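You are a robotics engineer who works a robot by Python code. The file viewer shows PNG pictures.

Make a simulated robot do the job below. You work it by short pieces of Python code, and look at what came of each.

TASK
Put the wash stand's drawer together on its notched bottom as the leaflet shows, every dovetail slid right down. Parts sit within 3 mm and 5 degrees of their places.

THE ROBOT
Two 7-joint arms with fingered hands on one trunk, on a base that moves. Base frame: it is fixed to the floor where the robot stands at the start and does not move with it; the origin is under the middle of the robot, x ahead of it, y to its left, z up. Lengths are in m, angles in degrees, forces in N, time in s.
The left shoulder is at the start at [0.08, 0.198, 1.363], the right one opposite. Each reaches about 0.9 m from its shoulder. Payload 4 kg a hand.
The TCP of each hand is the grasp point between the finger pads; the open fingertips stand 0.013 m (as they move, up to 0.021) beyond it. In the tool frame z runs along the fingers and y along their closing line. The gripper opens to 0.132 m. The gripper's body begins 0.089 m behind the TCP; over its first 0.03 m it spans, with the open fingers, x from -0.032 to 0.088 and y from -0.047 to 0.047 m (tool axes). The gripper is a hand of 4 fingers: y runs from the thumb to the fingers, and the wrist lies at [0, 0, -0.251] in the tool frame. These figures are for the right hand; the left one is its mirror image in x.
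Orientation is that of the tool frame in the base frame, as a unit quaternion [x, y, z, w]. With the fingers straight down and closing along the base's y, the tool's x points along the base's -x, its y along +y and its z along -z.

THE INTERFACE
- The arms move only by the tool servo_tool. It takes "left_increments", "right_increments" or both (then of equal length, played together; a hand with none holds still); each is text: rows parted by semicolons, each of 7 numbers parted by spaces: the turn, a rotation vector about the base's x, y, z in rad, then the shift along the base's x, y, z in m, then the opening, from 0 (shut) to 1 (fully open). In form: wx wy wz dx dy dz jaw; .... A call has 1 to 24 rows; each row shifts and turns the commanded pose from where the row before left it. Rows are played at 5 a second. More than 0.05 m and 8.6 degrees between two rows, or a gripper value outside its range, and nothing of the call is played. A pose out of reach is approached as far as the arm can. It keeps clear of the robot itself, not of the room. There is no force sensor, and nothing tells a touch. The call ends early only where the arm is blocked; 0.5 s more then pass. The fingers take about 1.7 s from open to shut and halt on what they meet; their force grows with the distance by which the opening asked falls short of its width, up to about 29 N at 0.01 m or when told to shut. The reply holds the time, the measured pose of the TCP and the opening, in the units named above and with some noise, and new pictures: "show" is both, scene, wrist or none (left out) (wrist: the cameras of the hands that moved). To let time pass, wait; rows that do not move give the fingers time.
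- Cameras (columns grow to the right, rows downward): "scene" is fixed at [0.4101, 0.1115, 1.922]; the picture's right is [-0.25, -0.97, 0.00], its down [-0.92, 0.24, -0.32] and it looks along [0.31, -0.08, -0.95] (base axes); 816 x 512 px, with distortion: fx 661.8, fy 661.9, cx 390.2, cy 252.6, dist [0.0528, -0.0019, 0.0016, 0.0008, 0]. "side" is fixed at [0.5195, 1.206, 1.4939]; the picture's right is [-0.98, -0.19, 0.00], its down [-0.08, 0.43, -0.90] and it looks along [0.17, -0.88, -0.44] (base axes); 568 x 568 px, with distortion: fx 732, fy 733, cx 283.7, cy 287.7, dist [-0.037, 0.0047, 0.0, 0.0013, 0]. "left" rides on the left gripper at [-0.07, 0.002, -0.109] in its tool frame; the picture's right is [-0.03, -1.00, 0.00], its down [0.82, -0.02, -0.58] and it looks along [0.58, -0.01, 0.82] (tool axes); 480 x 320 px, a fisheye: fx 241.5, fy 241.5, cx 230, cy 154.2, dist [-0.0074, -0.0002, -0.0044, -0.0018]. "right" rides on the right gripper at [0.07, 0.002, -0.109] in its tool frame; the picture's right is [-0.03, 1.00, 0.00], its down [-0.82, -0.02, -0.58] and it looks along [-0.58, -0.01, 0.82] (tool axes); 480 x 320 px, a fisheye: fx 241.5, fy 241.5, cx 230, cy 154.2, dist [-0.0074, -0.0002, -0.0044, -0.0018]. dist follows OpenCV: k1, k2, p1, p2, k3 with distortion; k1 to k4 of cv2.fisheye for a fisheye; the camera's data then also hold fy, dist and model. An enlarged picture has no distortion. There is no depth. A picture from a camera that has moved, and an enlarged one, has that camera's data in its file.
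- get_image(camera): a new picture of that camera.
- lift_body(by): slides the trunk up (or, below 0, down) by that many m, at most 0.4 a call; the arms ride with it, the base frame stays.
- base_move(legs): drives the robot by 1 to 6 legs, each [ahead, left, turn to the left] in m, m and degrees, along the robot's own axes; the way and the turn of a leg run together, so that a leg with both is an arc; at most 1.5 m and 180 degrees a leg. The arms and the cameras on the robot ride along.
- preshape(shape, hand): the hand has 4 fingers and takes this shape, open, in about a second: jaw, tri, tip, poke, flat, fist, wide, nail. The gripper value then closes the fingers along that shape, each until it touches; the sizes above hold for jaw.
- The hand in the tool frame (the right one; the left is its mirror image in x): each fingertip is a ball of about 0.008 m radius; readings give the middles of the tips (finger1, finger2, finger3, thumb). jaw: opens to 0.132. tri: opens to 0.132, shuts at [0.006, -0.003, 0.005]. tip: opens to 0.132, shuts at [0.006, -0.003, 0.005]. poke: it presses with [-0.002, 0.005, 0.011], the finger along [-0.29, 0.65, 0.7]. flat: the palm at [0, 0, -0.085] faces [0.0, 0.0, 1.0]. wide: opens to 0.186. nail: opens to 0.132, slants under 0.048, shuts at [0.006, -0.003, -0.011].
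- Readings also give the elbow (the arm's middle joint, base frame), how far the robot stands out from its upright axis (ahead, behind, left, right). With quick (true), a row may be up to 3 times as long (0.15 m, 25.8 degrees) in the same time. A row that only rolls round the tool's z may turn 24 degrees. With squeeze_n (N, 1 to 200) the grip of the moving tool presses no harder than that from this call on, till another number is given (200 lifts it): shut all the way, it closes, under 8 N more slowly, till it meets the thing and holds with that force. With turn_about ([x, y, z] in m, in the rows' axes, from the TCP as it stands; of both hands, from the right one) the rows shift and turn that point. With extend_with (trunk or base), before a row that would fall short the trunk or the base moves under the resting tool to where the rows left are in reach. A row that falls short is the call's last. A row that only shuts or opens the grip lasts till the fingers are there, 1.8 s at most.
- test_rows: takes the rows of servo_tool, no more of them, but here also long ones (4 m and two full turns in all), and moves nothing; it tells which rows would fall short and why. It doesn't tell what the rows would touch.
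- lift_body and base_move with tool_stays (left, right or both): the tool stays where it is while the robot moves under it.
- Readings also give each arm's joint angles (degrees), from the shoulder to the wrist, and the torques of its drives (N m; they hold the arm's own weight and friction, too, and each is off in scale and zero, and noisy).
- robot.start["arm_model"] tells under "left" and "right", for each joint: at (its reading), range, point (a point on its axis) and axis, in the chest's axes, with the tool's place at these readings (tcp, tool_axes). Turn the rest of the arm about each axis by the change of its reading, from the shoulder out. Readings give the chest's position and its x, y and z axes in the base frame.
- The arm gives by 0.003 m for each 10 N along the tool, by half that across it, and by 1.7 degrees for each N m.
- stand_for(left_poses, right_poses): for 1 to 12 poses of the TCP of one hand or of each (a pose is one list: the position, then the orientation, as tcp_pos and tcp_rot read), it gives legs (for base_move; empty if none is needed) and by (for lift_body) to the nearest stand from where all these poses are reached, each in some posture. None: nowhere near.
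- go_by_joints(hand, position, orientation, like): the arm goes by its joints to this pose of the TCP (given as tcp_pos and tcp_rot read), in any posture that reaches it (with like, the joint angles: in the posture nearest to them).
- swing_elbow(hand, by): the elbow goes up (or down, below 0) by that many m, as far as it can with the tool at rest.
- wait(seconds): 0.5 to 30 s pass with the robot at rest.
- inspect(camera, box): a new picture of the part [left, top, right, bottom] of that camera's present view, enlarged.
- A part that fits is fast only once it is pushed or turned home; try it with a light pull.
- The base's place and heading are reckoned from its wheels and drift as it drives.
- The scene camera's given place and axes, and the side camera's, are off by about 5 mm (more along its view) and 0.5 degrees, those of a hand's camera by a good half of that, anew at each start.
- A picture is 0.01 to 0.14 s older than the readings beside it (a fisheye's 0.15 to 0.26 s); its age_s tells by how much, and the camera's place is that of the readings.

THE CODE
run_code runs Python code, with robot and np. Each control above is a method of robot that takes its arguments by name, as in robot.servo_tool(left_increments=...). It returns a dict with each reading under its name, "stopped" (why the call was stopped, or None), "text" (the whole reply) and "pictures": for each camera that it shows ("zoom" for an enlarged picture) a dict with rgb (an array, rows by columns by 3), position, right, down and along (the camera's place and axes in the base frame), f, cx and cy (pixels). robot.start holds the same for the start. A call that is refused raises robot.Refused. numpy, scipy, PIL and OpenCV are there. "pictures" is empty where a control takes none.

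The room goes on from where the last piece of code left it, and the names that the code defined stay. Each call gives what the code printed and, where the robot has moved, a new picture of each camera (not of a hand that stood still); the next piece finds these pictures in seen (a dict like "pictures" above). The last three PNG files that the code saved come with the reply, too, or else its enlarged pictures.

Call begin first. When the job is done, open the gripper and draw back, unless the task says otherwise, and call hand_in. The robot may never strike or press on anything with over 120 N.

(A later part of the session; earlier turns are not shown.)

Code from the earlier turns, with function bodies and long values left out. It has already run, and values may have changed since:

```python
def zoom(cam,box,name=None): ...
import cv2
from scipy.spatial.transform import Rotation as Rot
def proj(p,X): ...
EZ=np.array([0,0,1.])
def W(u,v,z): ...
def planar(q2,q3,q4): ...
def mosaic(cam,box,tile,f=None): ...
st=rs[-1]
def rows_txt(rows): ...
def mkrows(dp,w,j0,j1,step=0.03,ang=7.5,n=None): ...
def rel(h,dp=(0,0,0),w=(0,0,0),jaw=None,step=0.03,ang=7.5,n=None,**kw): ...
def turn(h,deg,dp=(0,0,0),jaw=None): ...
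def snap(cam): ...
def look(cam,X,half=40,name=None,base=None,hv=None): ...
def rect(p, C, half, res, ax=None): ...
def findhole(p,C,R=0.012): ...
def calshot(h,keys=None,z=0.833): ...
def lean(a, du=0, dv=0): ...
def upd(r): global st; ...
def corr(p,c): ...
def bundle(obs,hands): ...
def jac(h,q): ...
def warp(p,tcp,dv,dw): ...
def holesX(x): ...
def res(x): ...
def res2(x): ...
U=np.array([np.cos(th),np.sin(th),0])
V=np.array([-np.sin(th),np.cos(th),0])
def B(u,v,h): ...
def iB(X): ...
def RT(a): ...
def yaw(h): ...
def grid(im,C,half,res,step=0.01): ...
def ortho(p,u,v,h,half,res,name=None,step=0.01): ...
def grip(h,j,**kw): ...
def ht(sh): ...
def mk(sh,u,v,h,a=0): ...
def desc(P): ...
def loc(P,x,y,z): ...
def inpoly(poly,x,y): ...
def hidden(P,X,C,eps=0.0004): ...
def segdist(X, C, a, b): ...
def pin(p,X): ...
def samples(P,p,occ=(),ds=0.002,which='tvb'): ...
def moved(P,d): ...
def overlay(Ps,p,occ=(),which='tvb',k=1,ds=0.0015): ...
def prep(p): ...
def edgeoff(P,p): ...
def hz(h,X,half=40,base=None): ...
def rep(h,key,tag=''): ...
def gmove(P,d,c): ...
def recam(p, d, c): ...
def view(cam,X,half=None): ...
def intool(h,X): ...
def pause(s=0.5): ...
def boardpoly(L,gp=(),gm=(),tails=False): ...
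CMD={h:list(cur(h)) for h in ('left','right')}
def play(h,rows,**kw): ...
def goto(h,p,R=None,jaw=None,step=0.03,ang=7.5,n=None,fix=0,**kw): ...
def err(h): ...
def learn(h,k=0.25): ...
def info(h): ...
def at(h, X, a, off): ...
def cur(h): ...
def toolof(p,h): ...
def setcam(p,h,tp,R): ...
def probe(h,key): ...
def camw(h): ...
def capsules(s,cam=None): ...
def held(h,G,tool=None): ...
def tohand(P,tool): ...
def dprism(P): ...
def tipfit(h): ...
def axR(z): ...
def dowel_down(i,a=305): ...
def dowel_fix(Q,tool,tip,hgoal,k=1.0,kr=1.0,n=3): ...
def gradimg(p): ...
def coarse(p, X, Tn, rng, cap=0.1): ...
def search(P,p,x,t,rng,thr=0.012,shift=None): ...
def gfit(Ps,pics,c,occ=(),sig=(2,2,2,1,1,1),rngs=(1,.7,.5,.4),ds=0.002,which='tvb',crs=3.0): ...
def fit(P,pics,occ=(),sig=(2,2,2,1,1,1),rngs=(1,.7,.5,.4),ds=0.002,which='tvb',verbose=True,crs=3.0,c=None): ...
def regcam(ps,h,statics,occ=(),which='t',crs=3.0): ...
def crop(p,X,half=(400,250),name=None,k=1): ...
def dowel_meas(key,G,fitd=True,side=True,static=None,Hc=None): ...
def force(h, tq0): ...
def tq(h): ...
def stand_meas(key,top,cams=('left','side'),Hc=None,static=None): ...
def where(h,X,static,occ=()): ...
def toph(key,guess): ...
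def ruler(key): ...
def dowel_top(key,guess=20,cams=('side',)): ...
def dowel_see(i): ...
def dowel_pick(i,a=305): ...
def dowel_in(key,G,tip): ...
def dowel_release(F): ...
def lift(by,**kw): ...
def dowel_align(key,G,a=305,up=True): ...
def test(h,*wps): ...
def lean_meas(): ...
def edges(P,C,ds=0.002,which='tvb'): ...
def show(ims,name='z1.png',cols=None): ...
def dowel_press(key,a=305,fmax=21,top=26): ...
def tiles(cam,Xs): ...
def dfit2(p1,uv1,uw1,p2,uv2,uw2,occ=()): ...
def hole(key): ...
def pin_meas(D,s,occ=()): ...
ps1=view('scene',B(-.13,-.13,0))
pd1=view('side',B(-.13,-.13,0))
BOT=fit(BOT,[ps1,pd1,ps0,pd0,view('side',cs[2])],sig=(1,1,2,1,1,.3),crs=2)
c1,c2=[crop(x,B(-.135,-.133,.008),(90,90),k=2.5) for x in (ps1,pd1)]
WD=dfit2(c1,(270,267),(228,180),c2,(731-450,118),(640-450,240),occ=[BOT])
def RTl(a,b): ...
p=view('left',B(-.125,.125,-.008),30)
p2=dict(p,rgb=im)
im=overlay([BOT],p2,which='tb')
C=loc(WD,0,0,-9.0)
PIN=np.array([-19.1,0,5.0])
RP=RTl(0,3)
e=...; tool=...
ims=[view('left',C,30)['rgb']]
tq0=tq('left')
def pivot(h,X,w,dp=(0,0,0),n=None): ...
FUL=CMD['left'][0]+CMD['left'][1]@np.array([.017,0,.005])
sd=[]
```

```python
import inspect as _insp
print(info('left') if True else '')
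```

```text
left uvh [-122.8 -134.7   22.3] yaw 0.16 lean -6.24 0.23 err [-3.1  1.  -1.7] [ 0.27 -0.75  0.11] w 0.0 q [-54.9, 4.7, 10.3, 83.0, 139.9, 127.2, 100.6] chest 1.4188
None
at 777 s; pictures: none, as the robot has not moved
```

```python
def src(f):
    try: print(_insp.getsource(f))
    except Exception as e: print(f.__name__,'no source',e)
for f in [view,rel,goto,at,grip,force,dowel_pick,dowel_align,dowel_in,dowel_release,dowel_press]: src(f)
ims=[view(c,B(-.128,-.1346,.01),60) for c in ('scene','side','left')]
show([p['rgb'] for p in ims],'z1.png',cols=3)
```

```text
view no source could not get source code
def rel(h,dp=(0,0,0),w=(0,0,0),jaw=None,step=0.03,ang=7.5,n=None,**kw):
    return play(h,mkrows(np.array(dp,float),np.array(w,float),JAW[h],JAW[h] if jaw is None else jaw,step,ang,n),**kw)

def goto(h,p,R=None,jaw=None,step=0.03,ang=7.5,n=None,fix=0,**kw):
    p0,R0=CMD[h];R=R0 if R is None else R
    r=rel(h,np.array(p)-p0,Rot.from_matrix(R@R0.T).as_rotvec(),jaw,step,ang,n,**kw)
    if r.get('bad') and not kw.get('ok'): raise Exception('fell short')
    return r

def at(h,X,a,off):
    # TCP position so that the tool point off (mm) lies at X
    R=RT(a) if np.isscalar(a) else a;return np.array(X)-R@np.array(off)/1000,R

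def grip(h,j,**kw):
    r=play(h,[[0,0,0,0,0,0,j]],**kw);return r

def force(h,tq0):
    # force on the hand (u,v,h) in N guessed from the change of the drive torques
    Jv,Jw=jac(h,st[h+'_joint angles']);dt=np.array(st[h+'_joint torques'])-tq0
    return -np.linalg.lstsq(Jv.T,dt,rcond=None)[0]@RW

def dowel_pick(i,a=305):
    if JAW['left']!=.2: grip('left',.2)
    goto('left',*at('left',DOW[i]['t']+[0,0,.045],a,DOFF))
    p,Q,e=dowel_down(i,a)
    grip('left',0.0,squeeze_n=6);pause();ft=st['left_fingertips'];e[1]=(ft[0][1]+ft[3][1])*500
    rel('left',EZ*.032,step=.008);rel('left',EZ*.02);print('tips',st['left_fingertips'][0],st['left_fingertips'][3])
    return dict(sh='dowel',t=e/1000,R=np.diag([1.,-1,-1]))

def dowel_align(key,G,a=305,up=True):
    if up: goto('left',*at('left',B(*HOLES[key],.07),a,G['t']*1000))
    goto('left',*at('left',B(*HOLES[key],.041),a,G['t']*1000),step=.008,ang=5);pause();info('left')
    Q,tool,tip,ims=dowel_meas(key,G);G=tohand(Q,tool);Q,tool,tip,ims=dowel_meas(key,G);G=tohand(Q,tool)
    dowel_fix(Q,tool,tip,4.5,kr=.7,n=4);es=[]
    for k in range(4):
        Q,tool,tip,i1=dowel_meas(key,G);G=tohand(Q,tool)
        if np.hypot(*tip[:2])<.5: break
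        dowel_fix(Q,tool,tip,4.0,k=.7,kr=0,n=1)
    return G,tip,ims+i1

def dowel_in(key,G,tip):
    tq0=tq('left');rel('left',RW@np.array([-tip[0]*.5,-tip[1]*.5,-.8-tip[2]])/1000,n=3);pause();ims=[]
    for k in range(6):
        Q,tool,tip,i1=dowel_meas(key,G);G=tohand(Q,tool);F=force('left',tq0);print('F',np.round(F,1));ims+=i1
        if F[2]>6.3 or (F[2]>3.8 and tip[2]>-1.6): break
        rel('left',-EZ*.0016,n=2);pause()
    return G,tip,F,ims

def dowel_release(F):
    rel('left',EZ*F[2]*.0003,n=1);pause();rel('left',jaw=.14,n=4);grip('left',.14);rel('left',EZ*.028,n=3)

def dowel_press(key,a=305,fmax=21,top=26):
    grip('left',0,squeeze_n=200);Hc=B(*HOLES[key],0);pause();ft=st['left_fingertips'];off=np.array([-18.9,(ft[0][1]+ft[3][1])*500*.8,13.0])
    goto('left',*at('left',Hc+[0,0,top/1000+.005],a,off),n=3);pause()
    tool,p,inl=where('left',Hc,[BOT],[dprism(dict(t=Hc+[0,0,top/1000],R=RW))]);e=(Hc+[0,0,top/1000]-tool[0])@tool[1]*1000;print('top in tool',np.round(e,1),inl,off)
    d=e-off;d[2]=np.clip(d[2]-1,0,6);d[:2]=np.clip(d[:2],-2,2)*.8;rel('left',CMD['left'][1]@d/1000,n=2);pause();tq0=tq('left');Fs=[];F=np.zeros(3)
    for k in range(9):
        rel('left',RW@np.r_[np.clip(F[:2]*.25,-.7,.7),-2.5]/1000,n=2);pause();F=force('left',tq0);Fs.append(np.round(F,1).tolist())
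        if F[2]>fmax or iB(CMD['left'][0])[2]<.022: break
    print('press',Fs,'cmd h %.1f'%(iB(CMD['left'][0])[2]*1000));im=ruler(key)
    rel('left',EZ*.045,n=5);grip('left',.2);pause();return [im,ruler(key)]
at 777 s; pictures: z1.png
```

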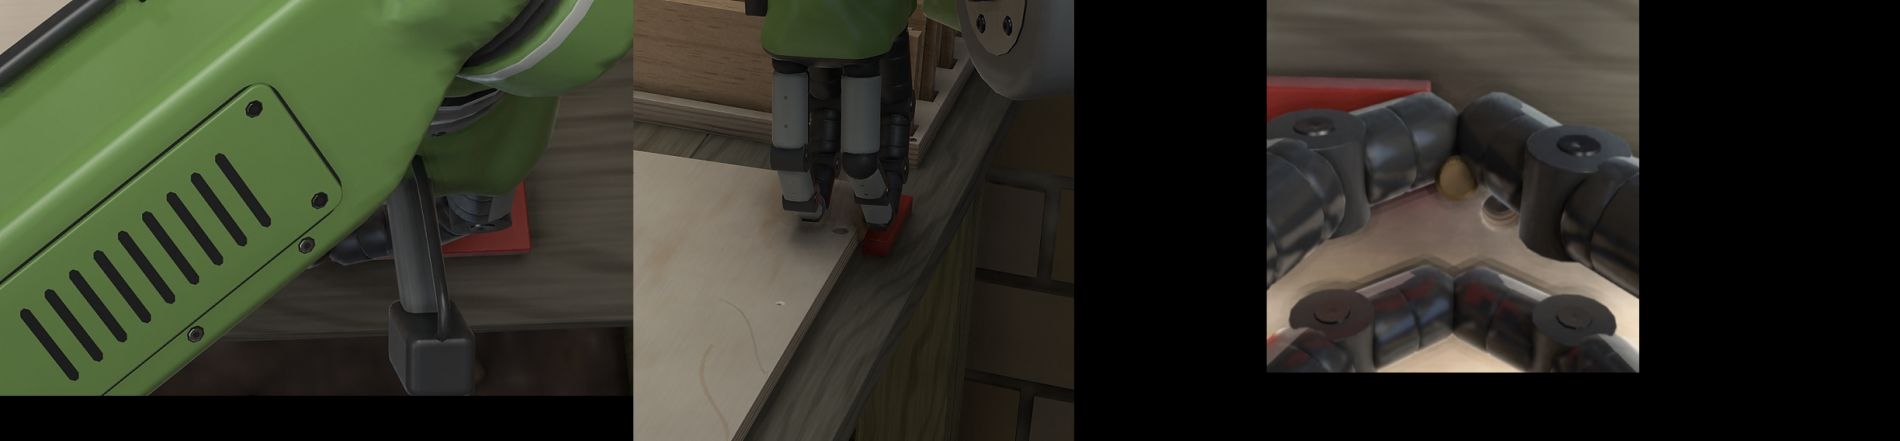

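```python
a=view('side',B(-.132,-.1346,.008),25);b=view('left',B(-.130,-.1346,.012),45)
def gam(im,g=.55): return (255*(im/255.)**g).astype(np.uint8)
import cv2
show([cv2.resize(gam(a['rgb']),(800,800),interpolation=cv2.INTER_CUBIC),cv2.resize(gam(b['rgb']),(800,800),interpolation=cv2.INTER_CUBIC)],'z1.png',cols=2)
print(a['rgb'].shape,b['rgb'].shape, st['left_fingertips'], iB(CMD['left'][0]))
```

```text
(568, 568, 3) (480, 480, 3) [[-0.0181, 0.0058, 0.0057], [0.0174, 0.0049, 0.0038], [0.018, -0.0057, 0.0044], [-0.0194, -0.0056, 0.0045]] [-0.1197 -0.1357  0.024 ]
at 777 s; pictures: z1.png
```

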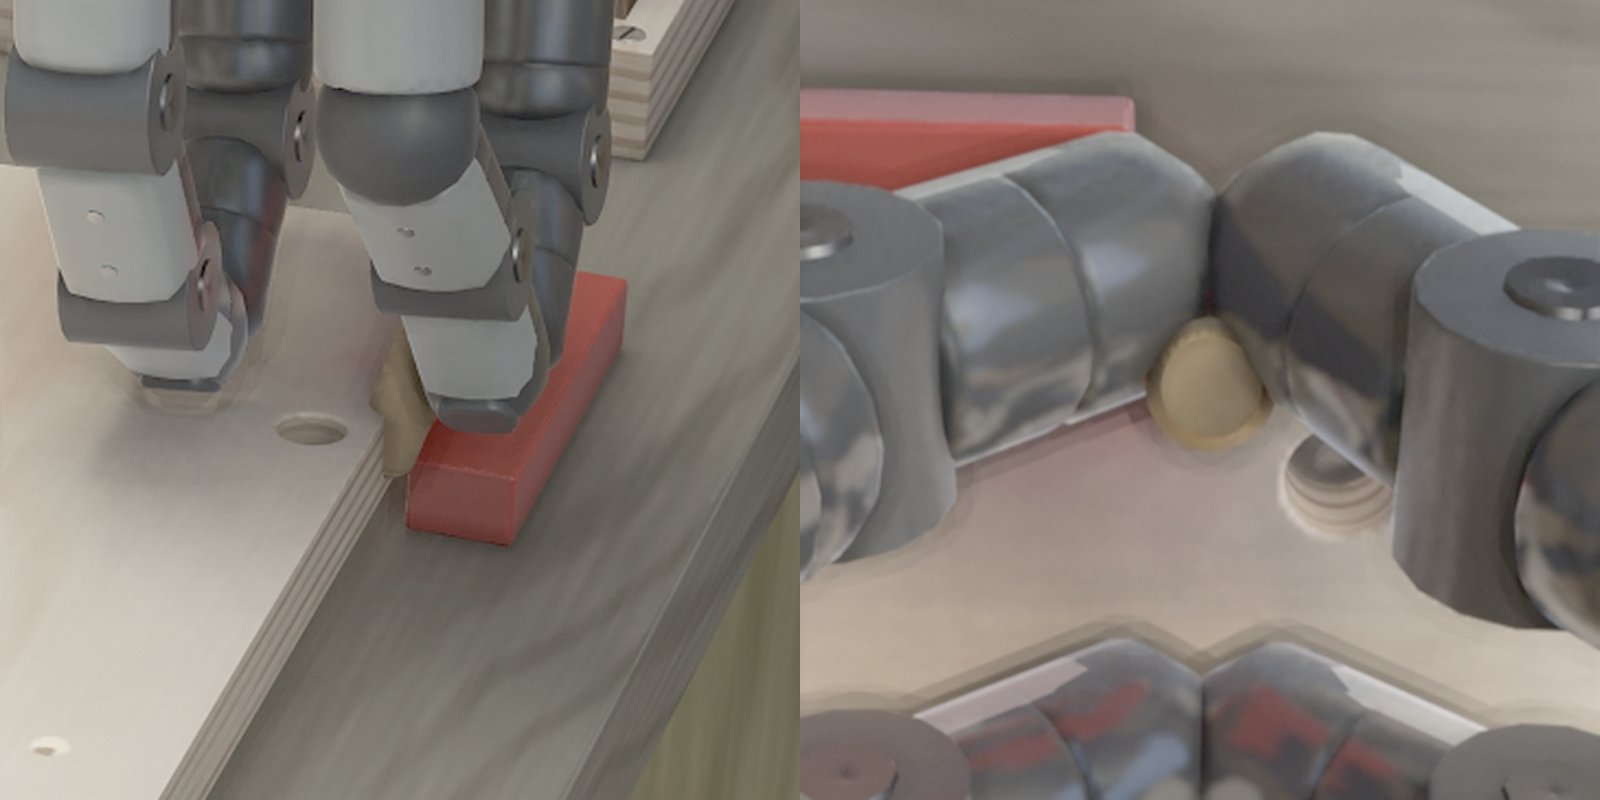

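```python
def two(X,hs=25,hl=45,h='left'):
    a=view('side',X,hs);b=view(h,X,hl)
    return [cv2.resize(gam(q['rgb']),(600,600),interpolation=cv2.INTER_CUBIC) for q in (a,b)]
X=B(-.131,-.1346,.010)
tq0=tq('left');ims=two(X)
for k in range(2):
    rel('left',-U*.002,n=2);pause();print(np.round(force('left',tq0),1));info('left');ims+=two(X)
show(ims[0::2]+ims[1::2],'z1.png',cols=3)
```

```text
[-0.1  0.6  0.5]
left uvh [-122.7 -134.7   22.4] yaw 0.02 lean -6.68 0.07 err [-1.   1.  -1.6] [ 0.1 -0.3 -0. ] w 0.0 q [-55.0, 4.6, 10.4, 83.1, 140.0, 127.5, 100.4] chest 1.4188
[2.9 1.8 2.3]
left uvh [-124.  -135.2   23.5] yaw 0.02 lean -6.68 0.07 err [-0.2  0.5 -0.5] [ 0.1 -0.3 -0. ] w 0.0 q [-55.1, 4.5, 10.4, 83.2, 140.0, 127.6, 100.6] chest 1.4175
at 779 s; pictures: scene, side, z1.png
```

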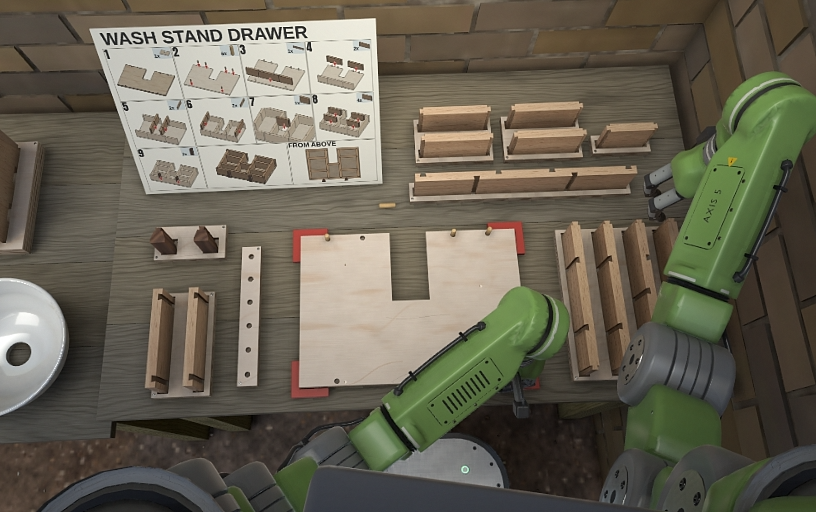

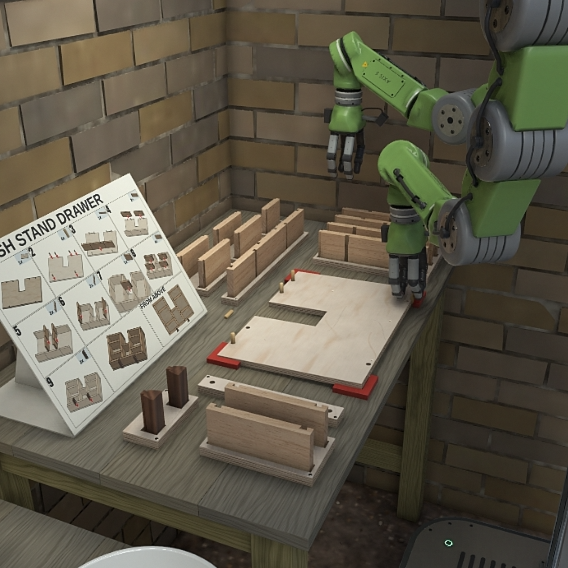

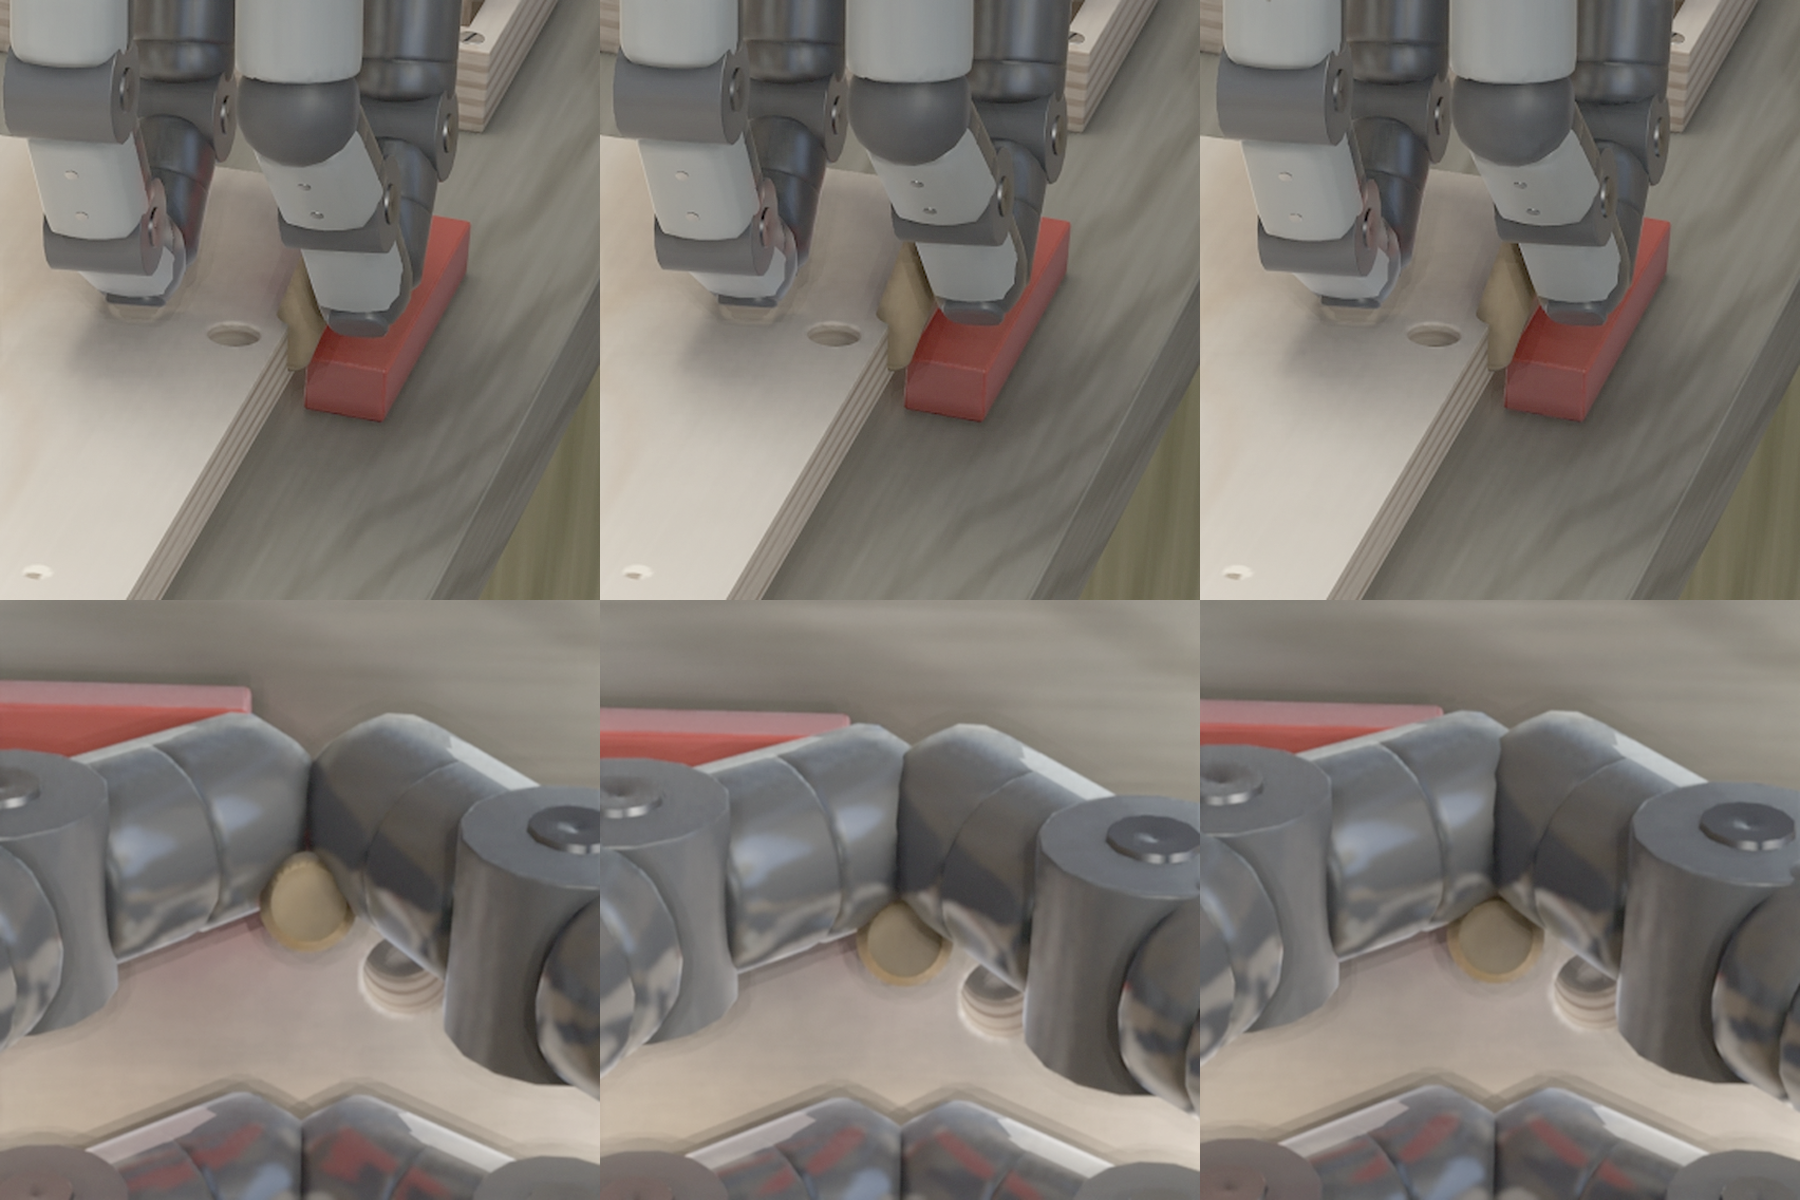

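```python
ims=[]
for k in range(3):
    rel('left',-U*.003,n=2);pause();print(np.round(force('left',tq0),1));info('left');ims+=two(X)
show(ims[0::2]+ims[1::2],'z1.png',cols=3)
```

```text
[6.9 2.7 2.2]
left uvh [-125.1 -133.7   24. ] yaw 359.91 lean -6.58 0.20 err [ 1.6  2.  -0. ] [ 0.22 -0.4  -0.13] w 0.0 q [-55.3, 4.2, 10.6, 83.6, 139.8, 127.9, 100.6] chest 1.4187
[6.9 3.6 3.4]
left uvh [-128.5 -135.    24. ] yaw 359.91 lean -6.58 0.20 err [ 1.2  0.7 -0. ] [ 0.22 -0.4  -0.13] w 0.0 q [-55.6, 3.8, 10.7, 83.9, 139.7, 128.0, 100.8] chest 1.4187
[6.9 3.5 3.2]
left uvh [-131.8 -135.8   24.7] yaw 359.91 lean -6.58 0.20 err [ 0.9 -0.1  0.7] [ 0.22 -0.4  -0.13] w 0.0 q [-56.1, 3.5, 10.8, 84.3, 139.7, 128.2, 101.2] chest 1.4187
at 784 s; pictures: scene, left, side, z1.png
```

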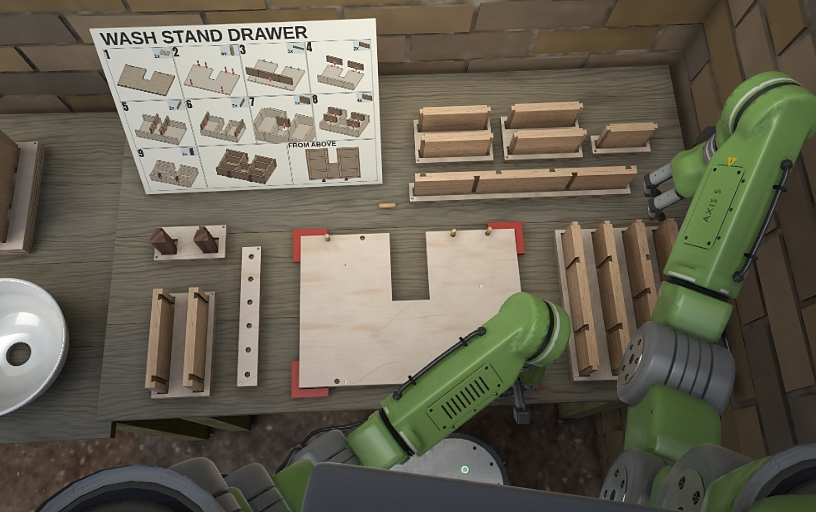

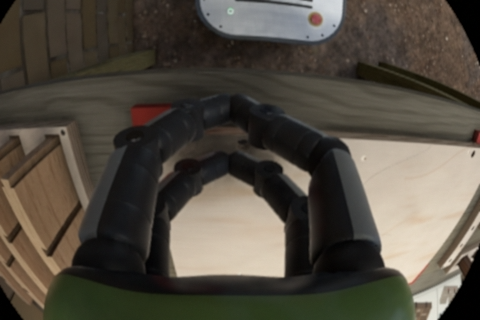

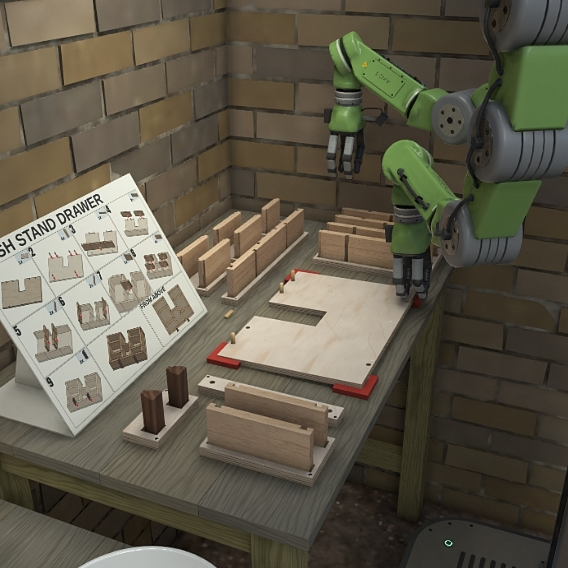

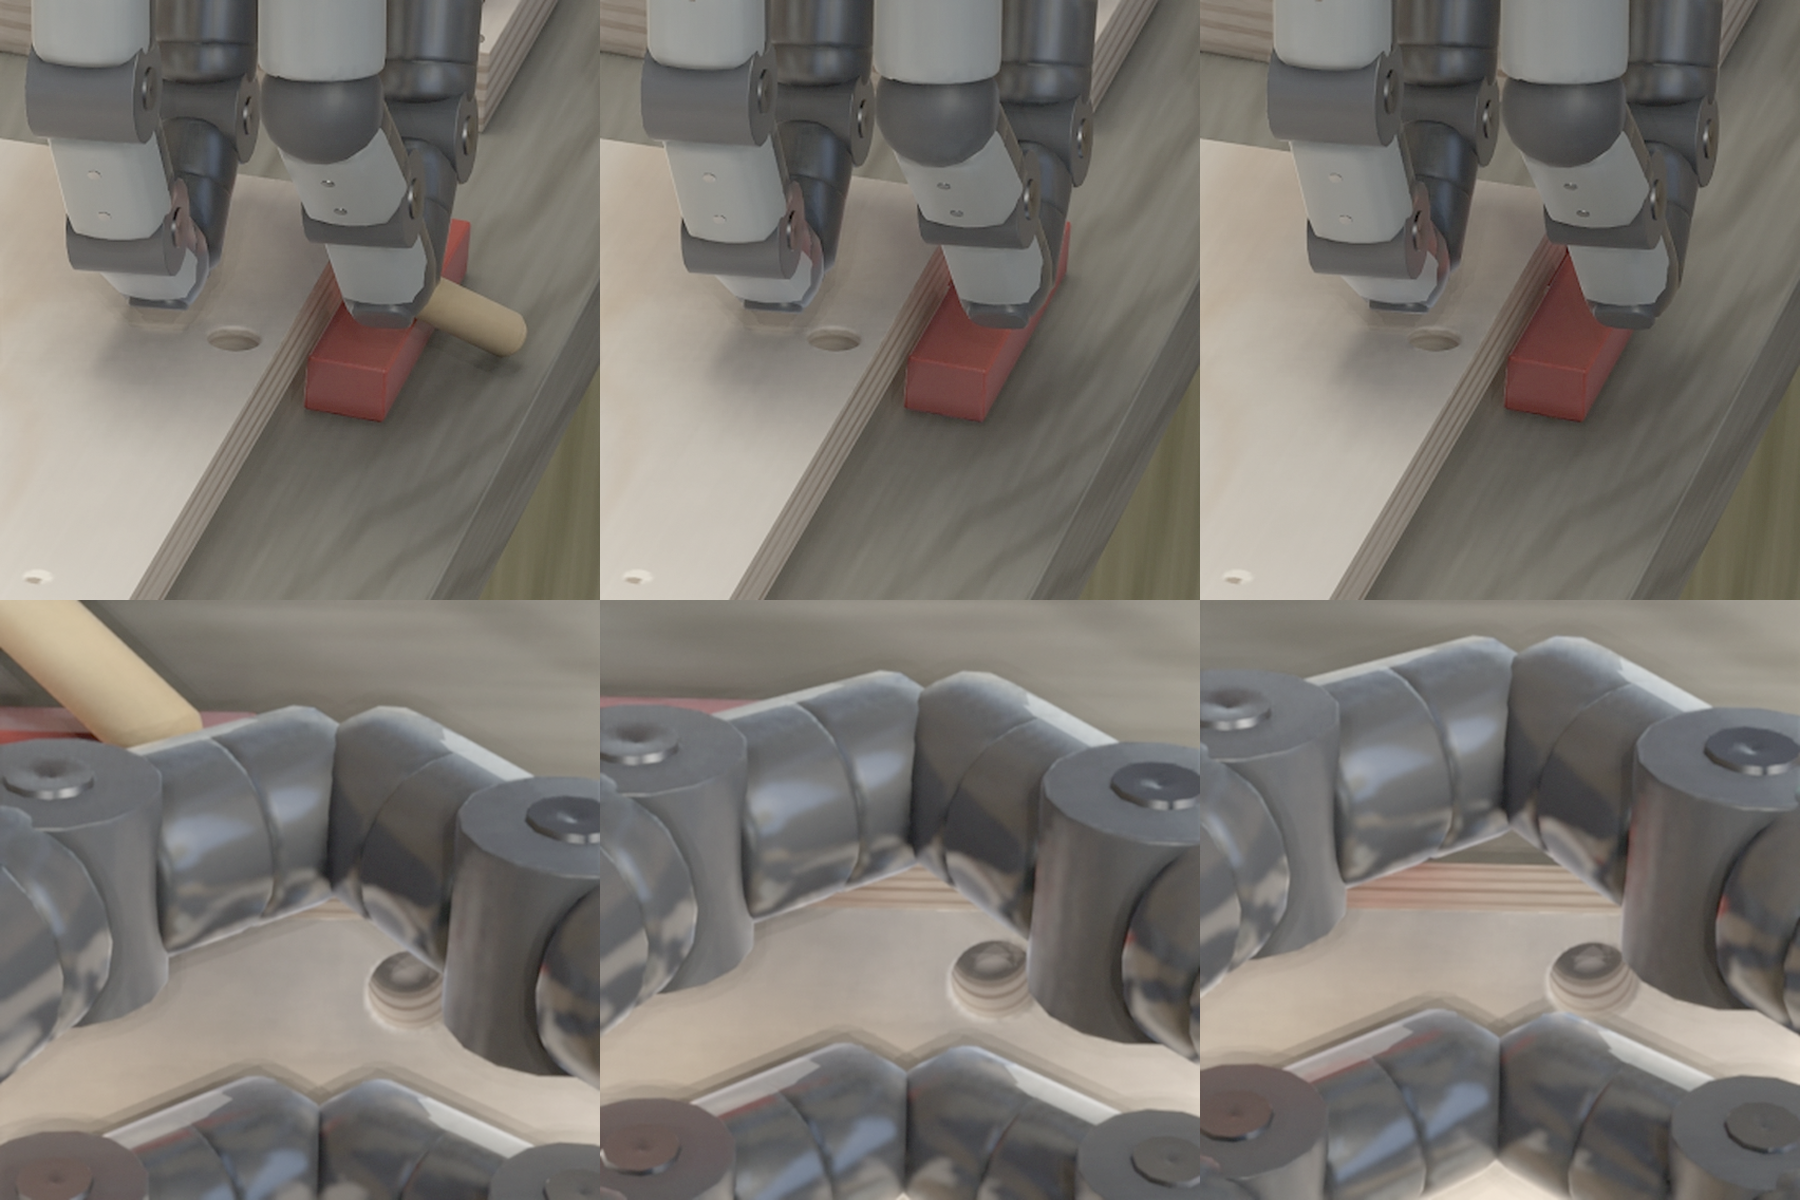

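```python
rel('left',EZ*.07,step=.02);pause(1)
p=snap('left');q=snap('side');s=snap('scene')
show([cv2.resize(gam(p['rgb']),(1440,960),interpolation=cv2.INTER_CUBIC)],'z1.png')
a=zoom('side',[330,200,568,440]);b=zoom('side',[300,330,568,568])
show([gam(a['rgb']),gam(b['rgb'])],'z2.png',cols=2)
```

```text
at 786 s; pictures: scene, left, side, z1.png, z2.png
```

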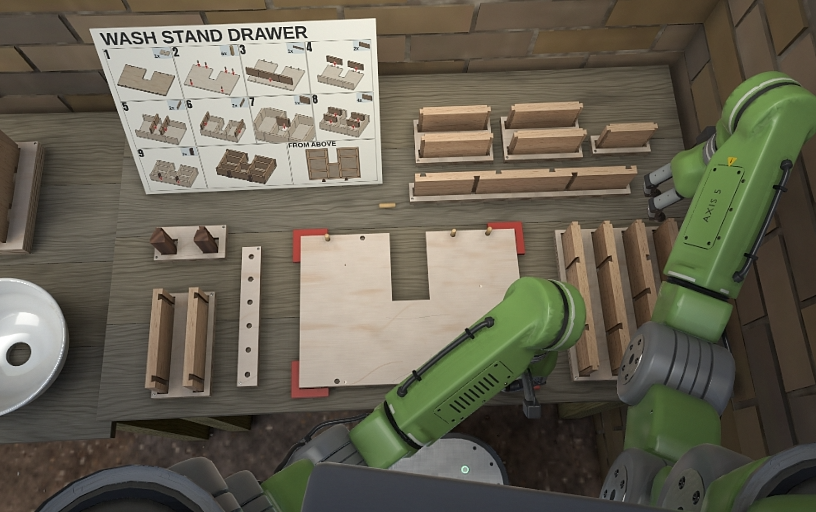

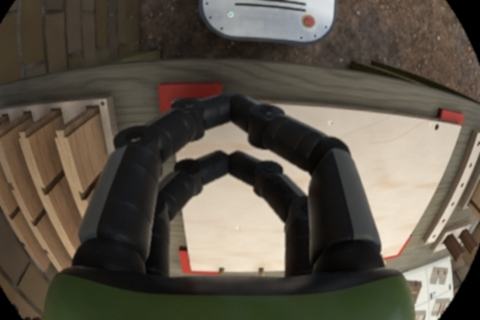

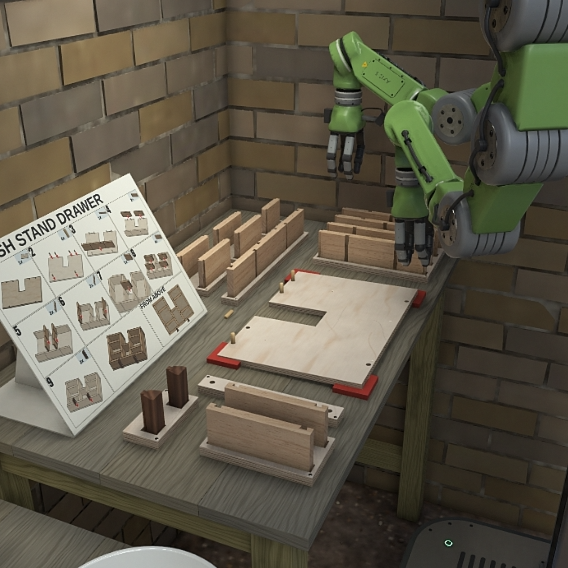

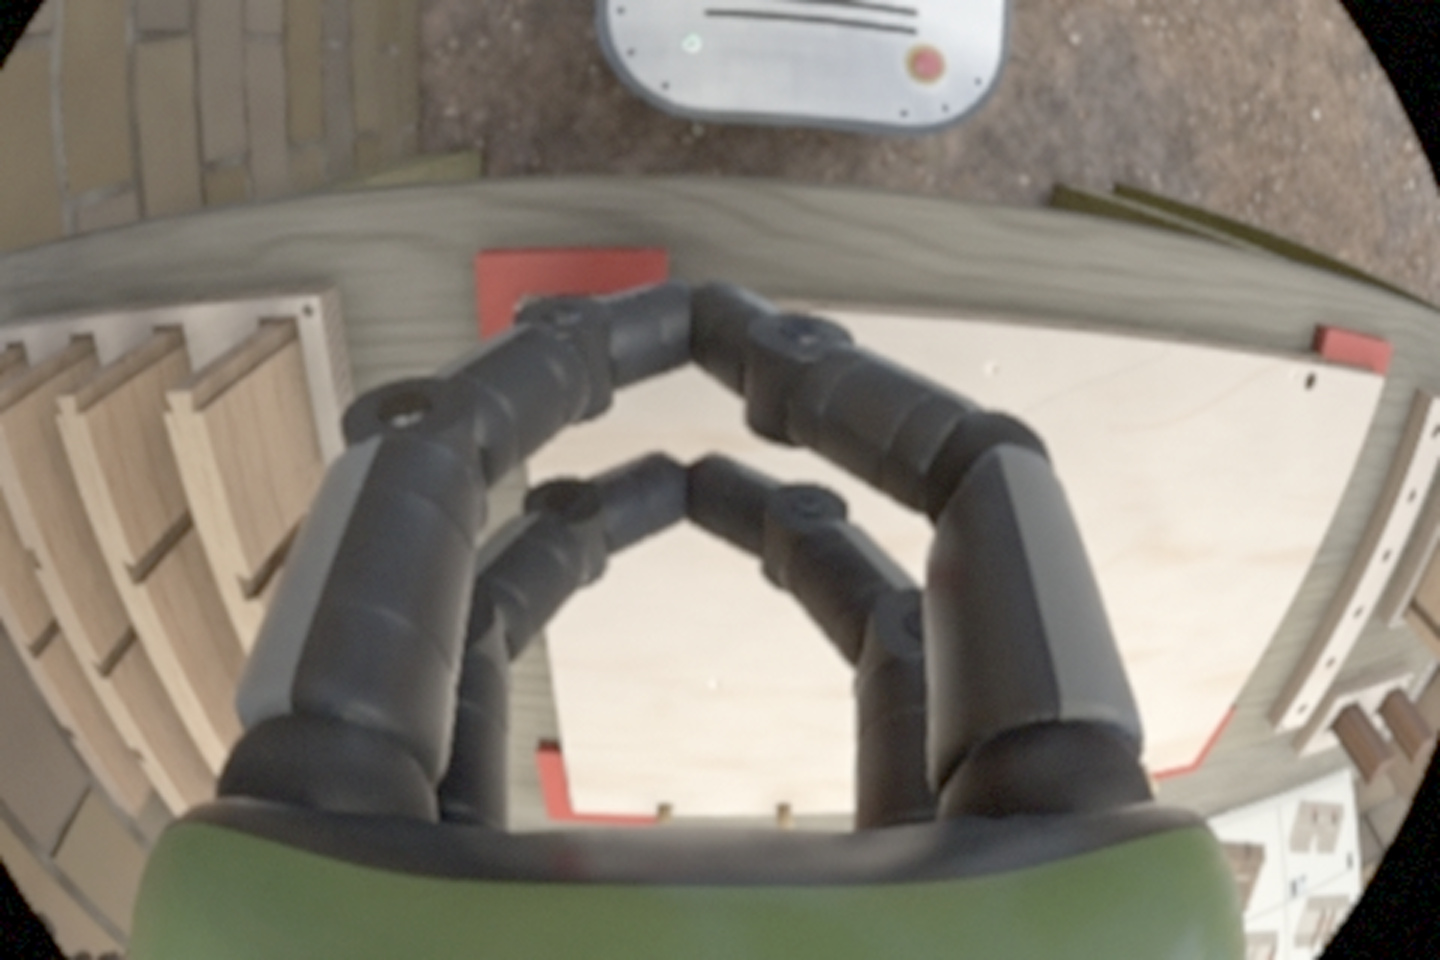

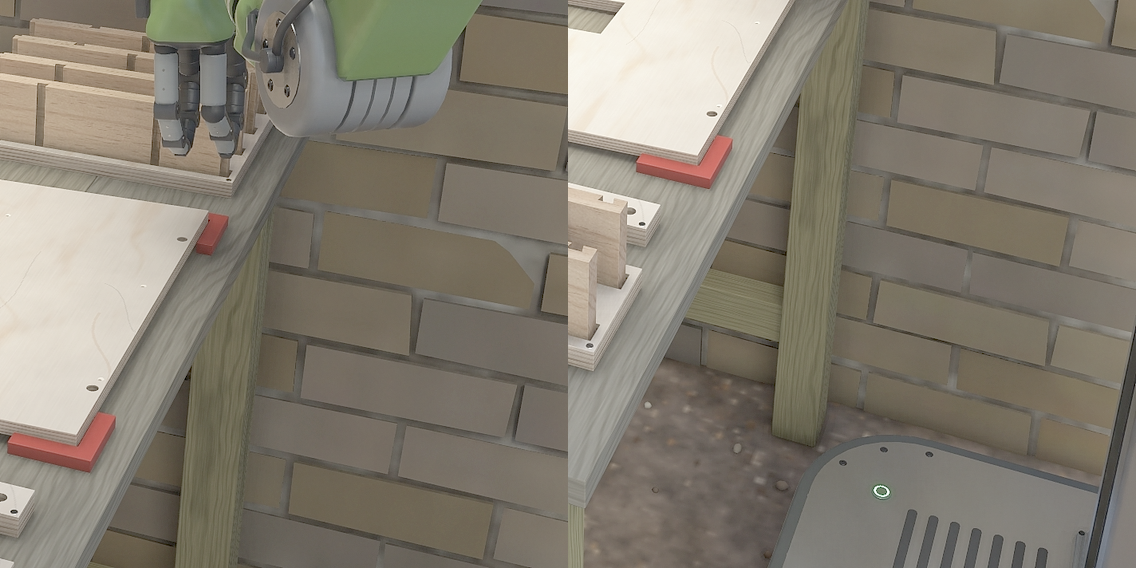

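```python
ims=[zoom('left',[x,0,x+100,70])['rgb'] for x in (110,200,290,380)]
show([cv2.resize(gam(i,.7),(900,630)) for i in ims],'z1.png',cols=2)
ims=[zoom('scene',b)['rgb'] for b in ([460,390,640,512],[120,390,300,512])]
show([gam(i,.6) for i in ims],'z2.png',cols=2)
print(robot.start.keys())
print(robot.start['text'][:3000])
```

```text
dict_keys(['stopped', 'text', 't', 'left_tcp_pos', 'left_tcp_rot', 'left_width', 'left_shape', 'left_fingertips', 'left_joint angles', 'left_joint torques', 'left_elbow', 'right_tcp_pos', 'right_tcp_rot', 'right_width', 'right_shape', 'right_fingertips', 'right_joint angles', 'right_joint torques', 'right_elbow', 'trunk travel left (down, up)', 'robot x, y, heading', 'stands out', 'chest position', 'chest axes', 'pictures', 'arm_model'])
t: 0.0
left_tcp_pos: [0.4136, 0.1997, 1.0234]
left_tcp_rot: [-0.001, 1.0, 0.0, 0.0]
left_width: 0.1318
left_shape: jaw
left_fingertips: [[-0.0179, 0.0744, 0.0048], [0.0186, 0.0739, 0.0052], [0.0177, -0.074, 0.0049], [-0.0182, -0.0735, 0.0051]]
left_joint angles: [0.4, -41.7, 95.1, 63.9, 108.6, 160.9, -161.8]
left_joint torques: [-0.19, 5.83, 17.86, 6.02, 0.12, -0.05, -0.02]
left_elbow: [0.1256, 0.1977, 1.1688]
right_tcp_pos: [0.3555, -0.1566, 1.0221]
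right_tcp_rot: [0.0, 1.0, -0.001, 0.002]
right_width: 0.1319
right_shape: jaw
right_fingertips: [[0.0181, 0.0733, 0.0044], [-0.0185, 0.0745, 0.0049], [-0.0181, -0.0746, 0.0043], [0.0183, -0.0739, 0.005]]
right_joint angles: [-8.6, -56.9, 95.1, 80.0, 105.8, 163.9, 24.4]
right_joint torques: [-0.19, 3.51, 10.55, 6.9, -0.05, -0.02, -0.01]
right_elbow: [0.0689, -0.1967, 1.1634]
trunk travel left (down, up): [-0.773, 0.067]
robot x, y, heading: [-0.0017, -0.0008, 0.1]
stands out: [0.508, 0.275, 0.283, 0.278]
chest position: [0.0014, -0.0002, 1.363]
chest axes: [[1.0, 0.0, -0.001], [0.0, 1.0, 0.0], [0.001, 0.0, 1.0]]
at 786 s; pictures: z1.png, z2.png
```

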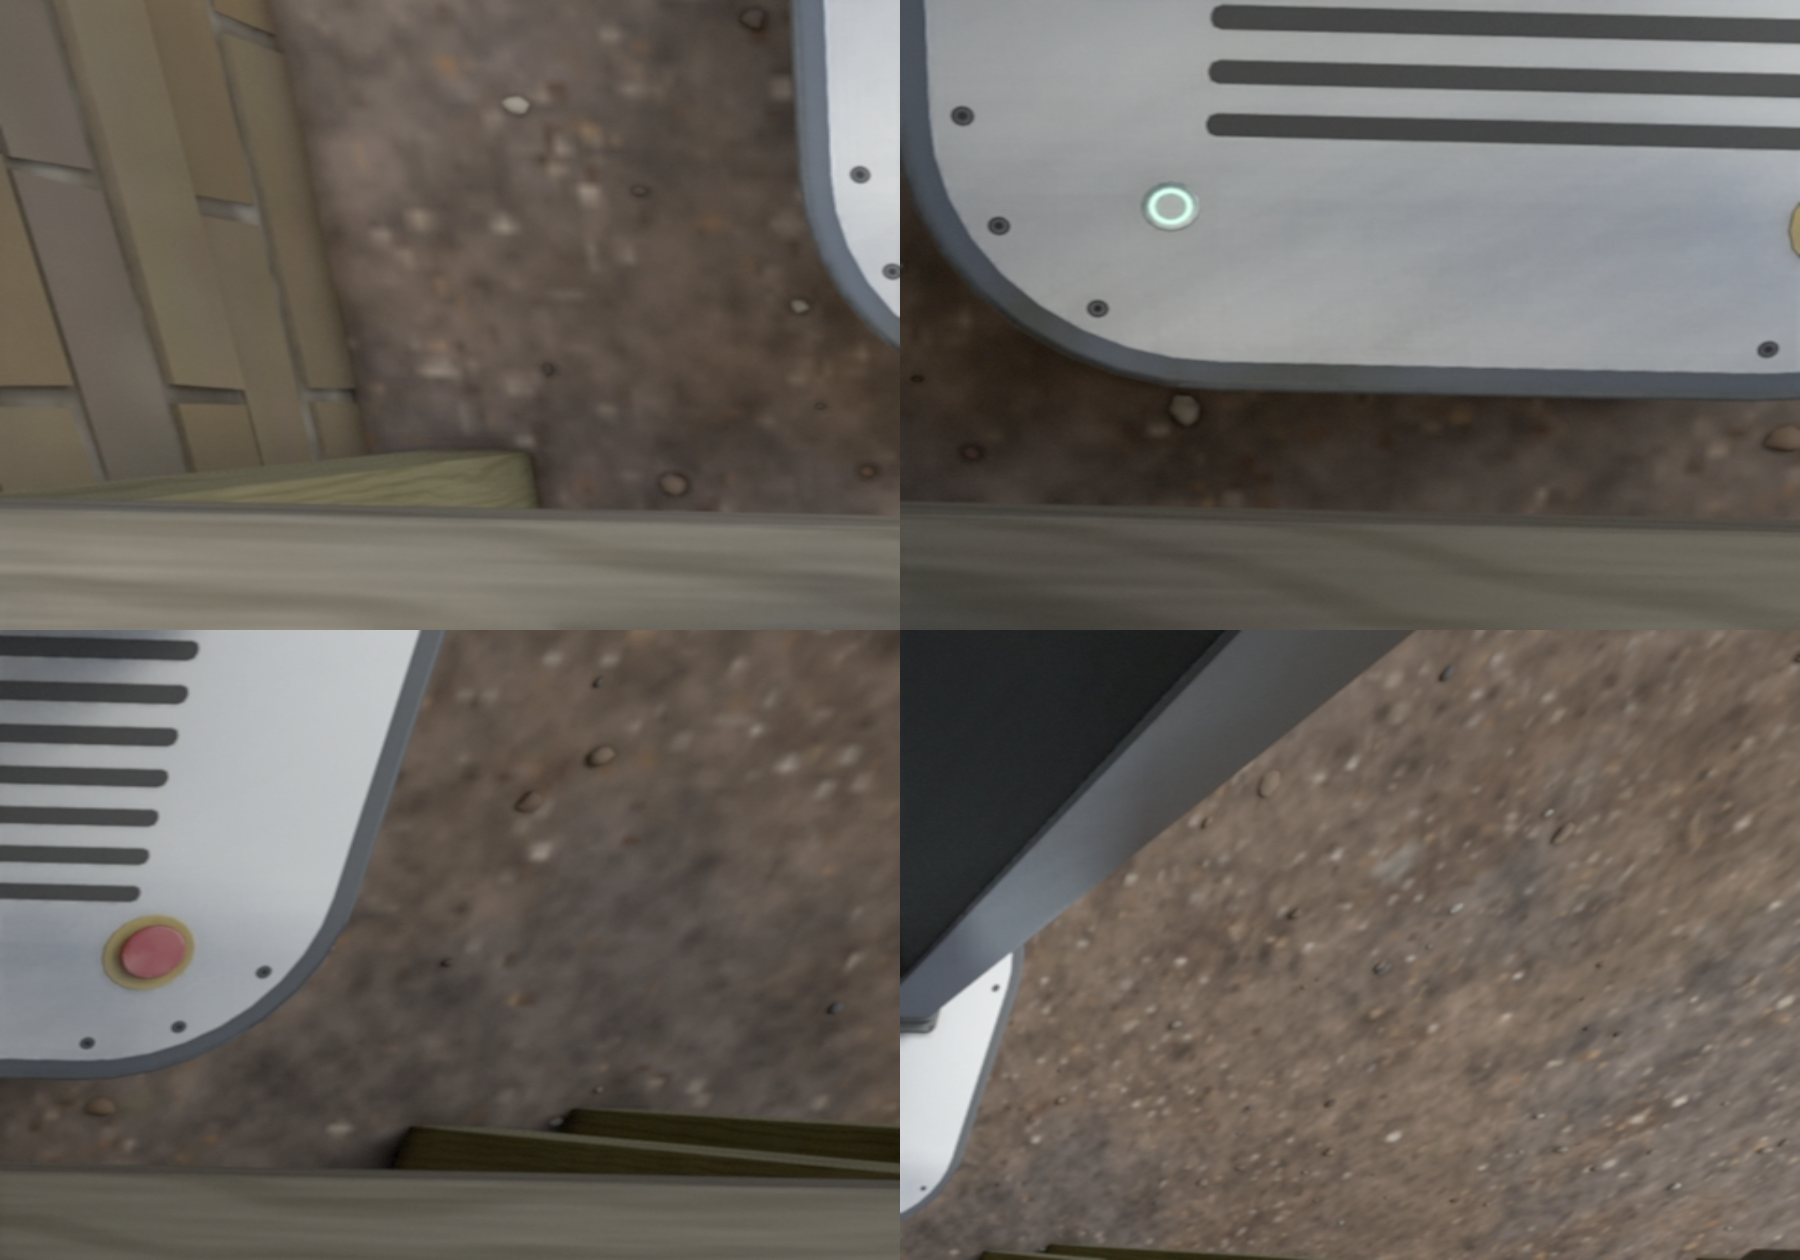

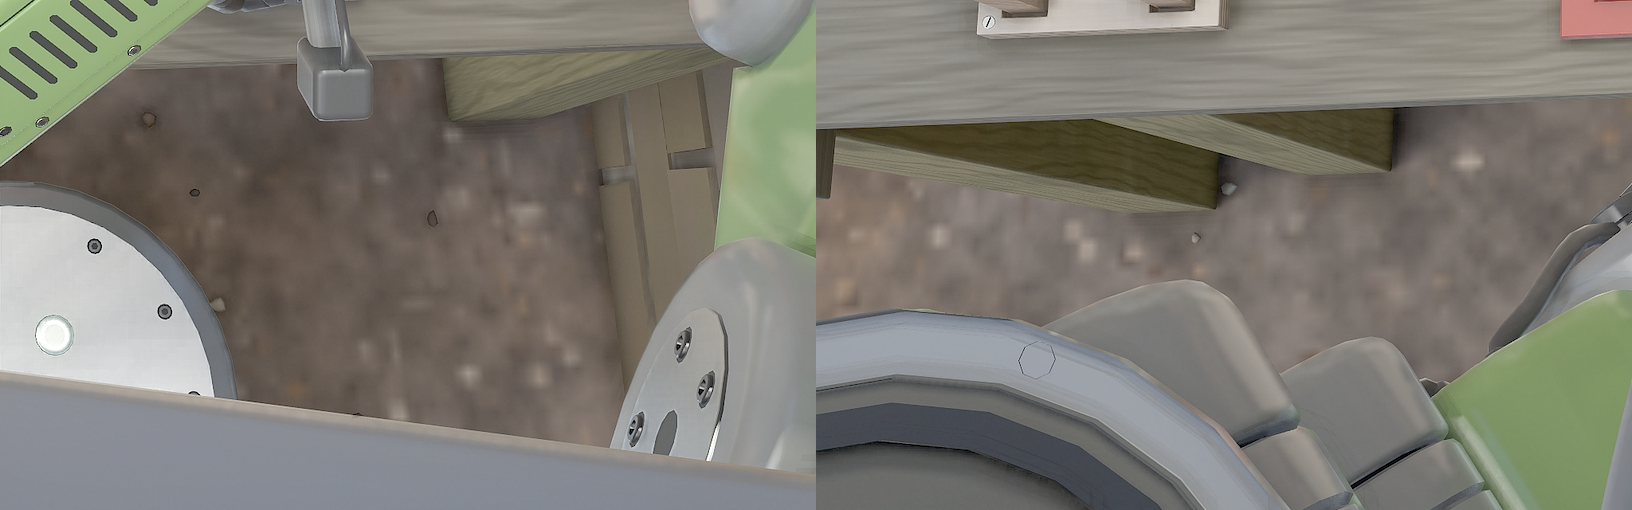

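```python
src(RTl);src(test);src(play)
for b in (-25,-35,-45):
    print(b,test('left',(B(-.20,-.14,.10),RTl(0,b))))
info('right')
for a in (90,135,180):
    print(a,test('right',(B(-.05,-.33,.17),RT(a)),(B(-.22,-.33,.10),RTl(a,-15))))
```

```text
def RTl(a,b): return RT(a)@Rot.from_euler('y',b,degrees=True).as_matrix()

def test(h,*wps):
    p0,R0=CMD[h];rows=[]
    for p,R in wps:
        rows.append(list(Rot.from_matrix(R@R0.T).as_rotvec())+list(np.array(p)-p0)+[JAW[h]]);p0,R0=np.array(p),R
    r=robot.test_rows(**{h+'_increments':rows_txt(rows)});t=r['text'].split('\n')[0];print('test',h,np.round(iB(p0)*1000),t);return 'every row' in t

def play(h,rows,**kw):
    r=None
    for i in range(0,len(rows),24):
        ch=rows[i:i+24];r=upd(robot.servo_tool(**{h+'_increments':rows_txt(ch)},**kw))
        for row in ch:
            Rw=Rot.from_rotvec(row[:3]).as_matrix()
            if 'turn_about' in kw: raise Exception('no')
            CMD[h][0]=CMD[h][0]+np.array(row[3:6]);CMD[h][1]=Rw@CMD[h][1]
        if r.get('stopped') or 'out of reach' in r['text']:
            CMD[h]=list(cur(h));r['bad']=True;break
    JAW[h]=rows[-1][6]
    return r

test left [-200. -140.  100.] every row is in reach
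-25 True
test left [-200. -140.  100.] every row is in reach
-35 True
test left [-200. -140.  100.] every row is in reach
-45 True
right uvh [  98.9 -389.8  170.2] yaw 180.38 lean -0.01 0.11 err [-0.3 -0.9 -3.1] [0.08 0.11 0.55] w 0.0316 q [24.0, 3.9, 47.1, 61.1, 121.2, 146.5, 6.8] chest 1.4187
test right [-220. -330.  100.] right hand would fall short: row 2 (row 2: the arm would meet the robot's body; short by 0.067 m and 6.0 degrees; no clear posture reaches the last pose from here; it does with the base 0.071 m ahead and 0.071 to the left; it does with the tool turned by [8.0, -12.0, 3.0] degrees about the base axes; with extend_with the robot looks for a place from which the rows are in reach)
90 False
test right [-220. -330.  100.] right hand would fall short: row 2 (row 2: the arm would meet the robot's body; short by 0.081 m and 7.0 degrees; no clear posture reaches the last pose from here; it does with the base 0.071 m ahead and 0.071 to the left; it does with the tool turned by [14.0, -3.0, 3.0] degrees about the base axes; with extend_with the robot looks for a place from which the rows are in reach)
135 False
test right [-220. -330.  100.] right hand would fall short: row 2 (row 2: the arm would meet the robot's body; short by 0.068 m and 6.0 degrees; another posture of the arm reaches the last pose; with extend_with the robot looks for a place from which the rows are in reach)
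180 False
at 786 s; pictures: scene, side
```

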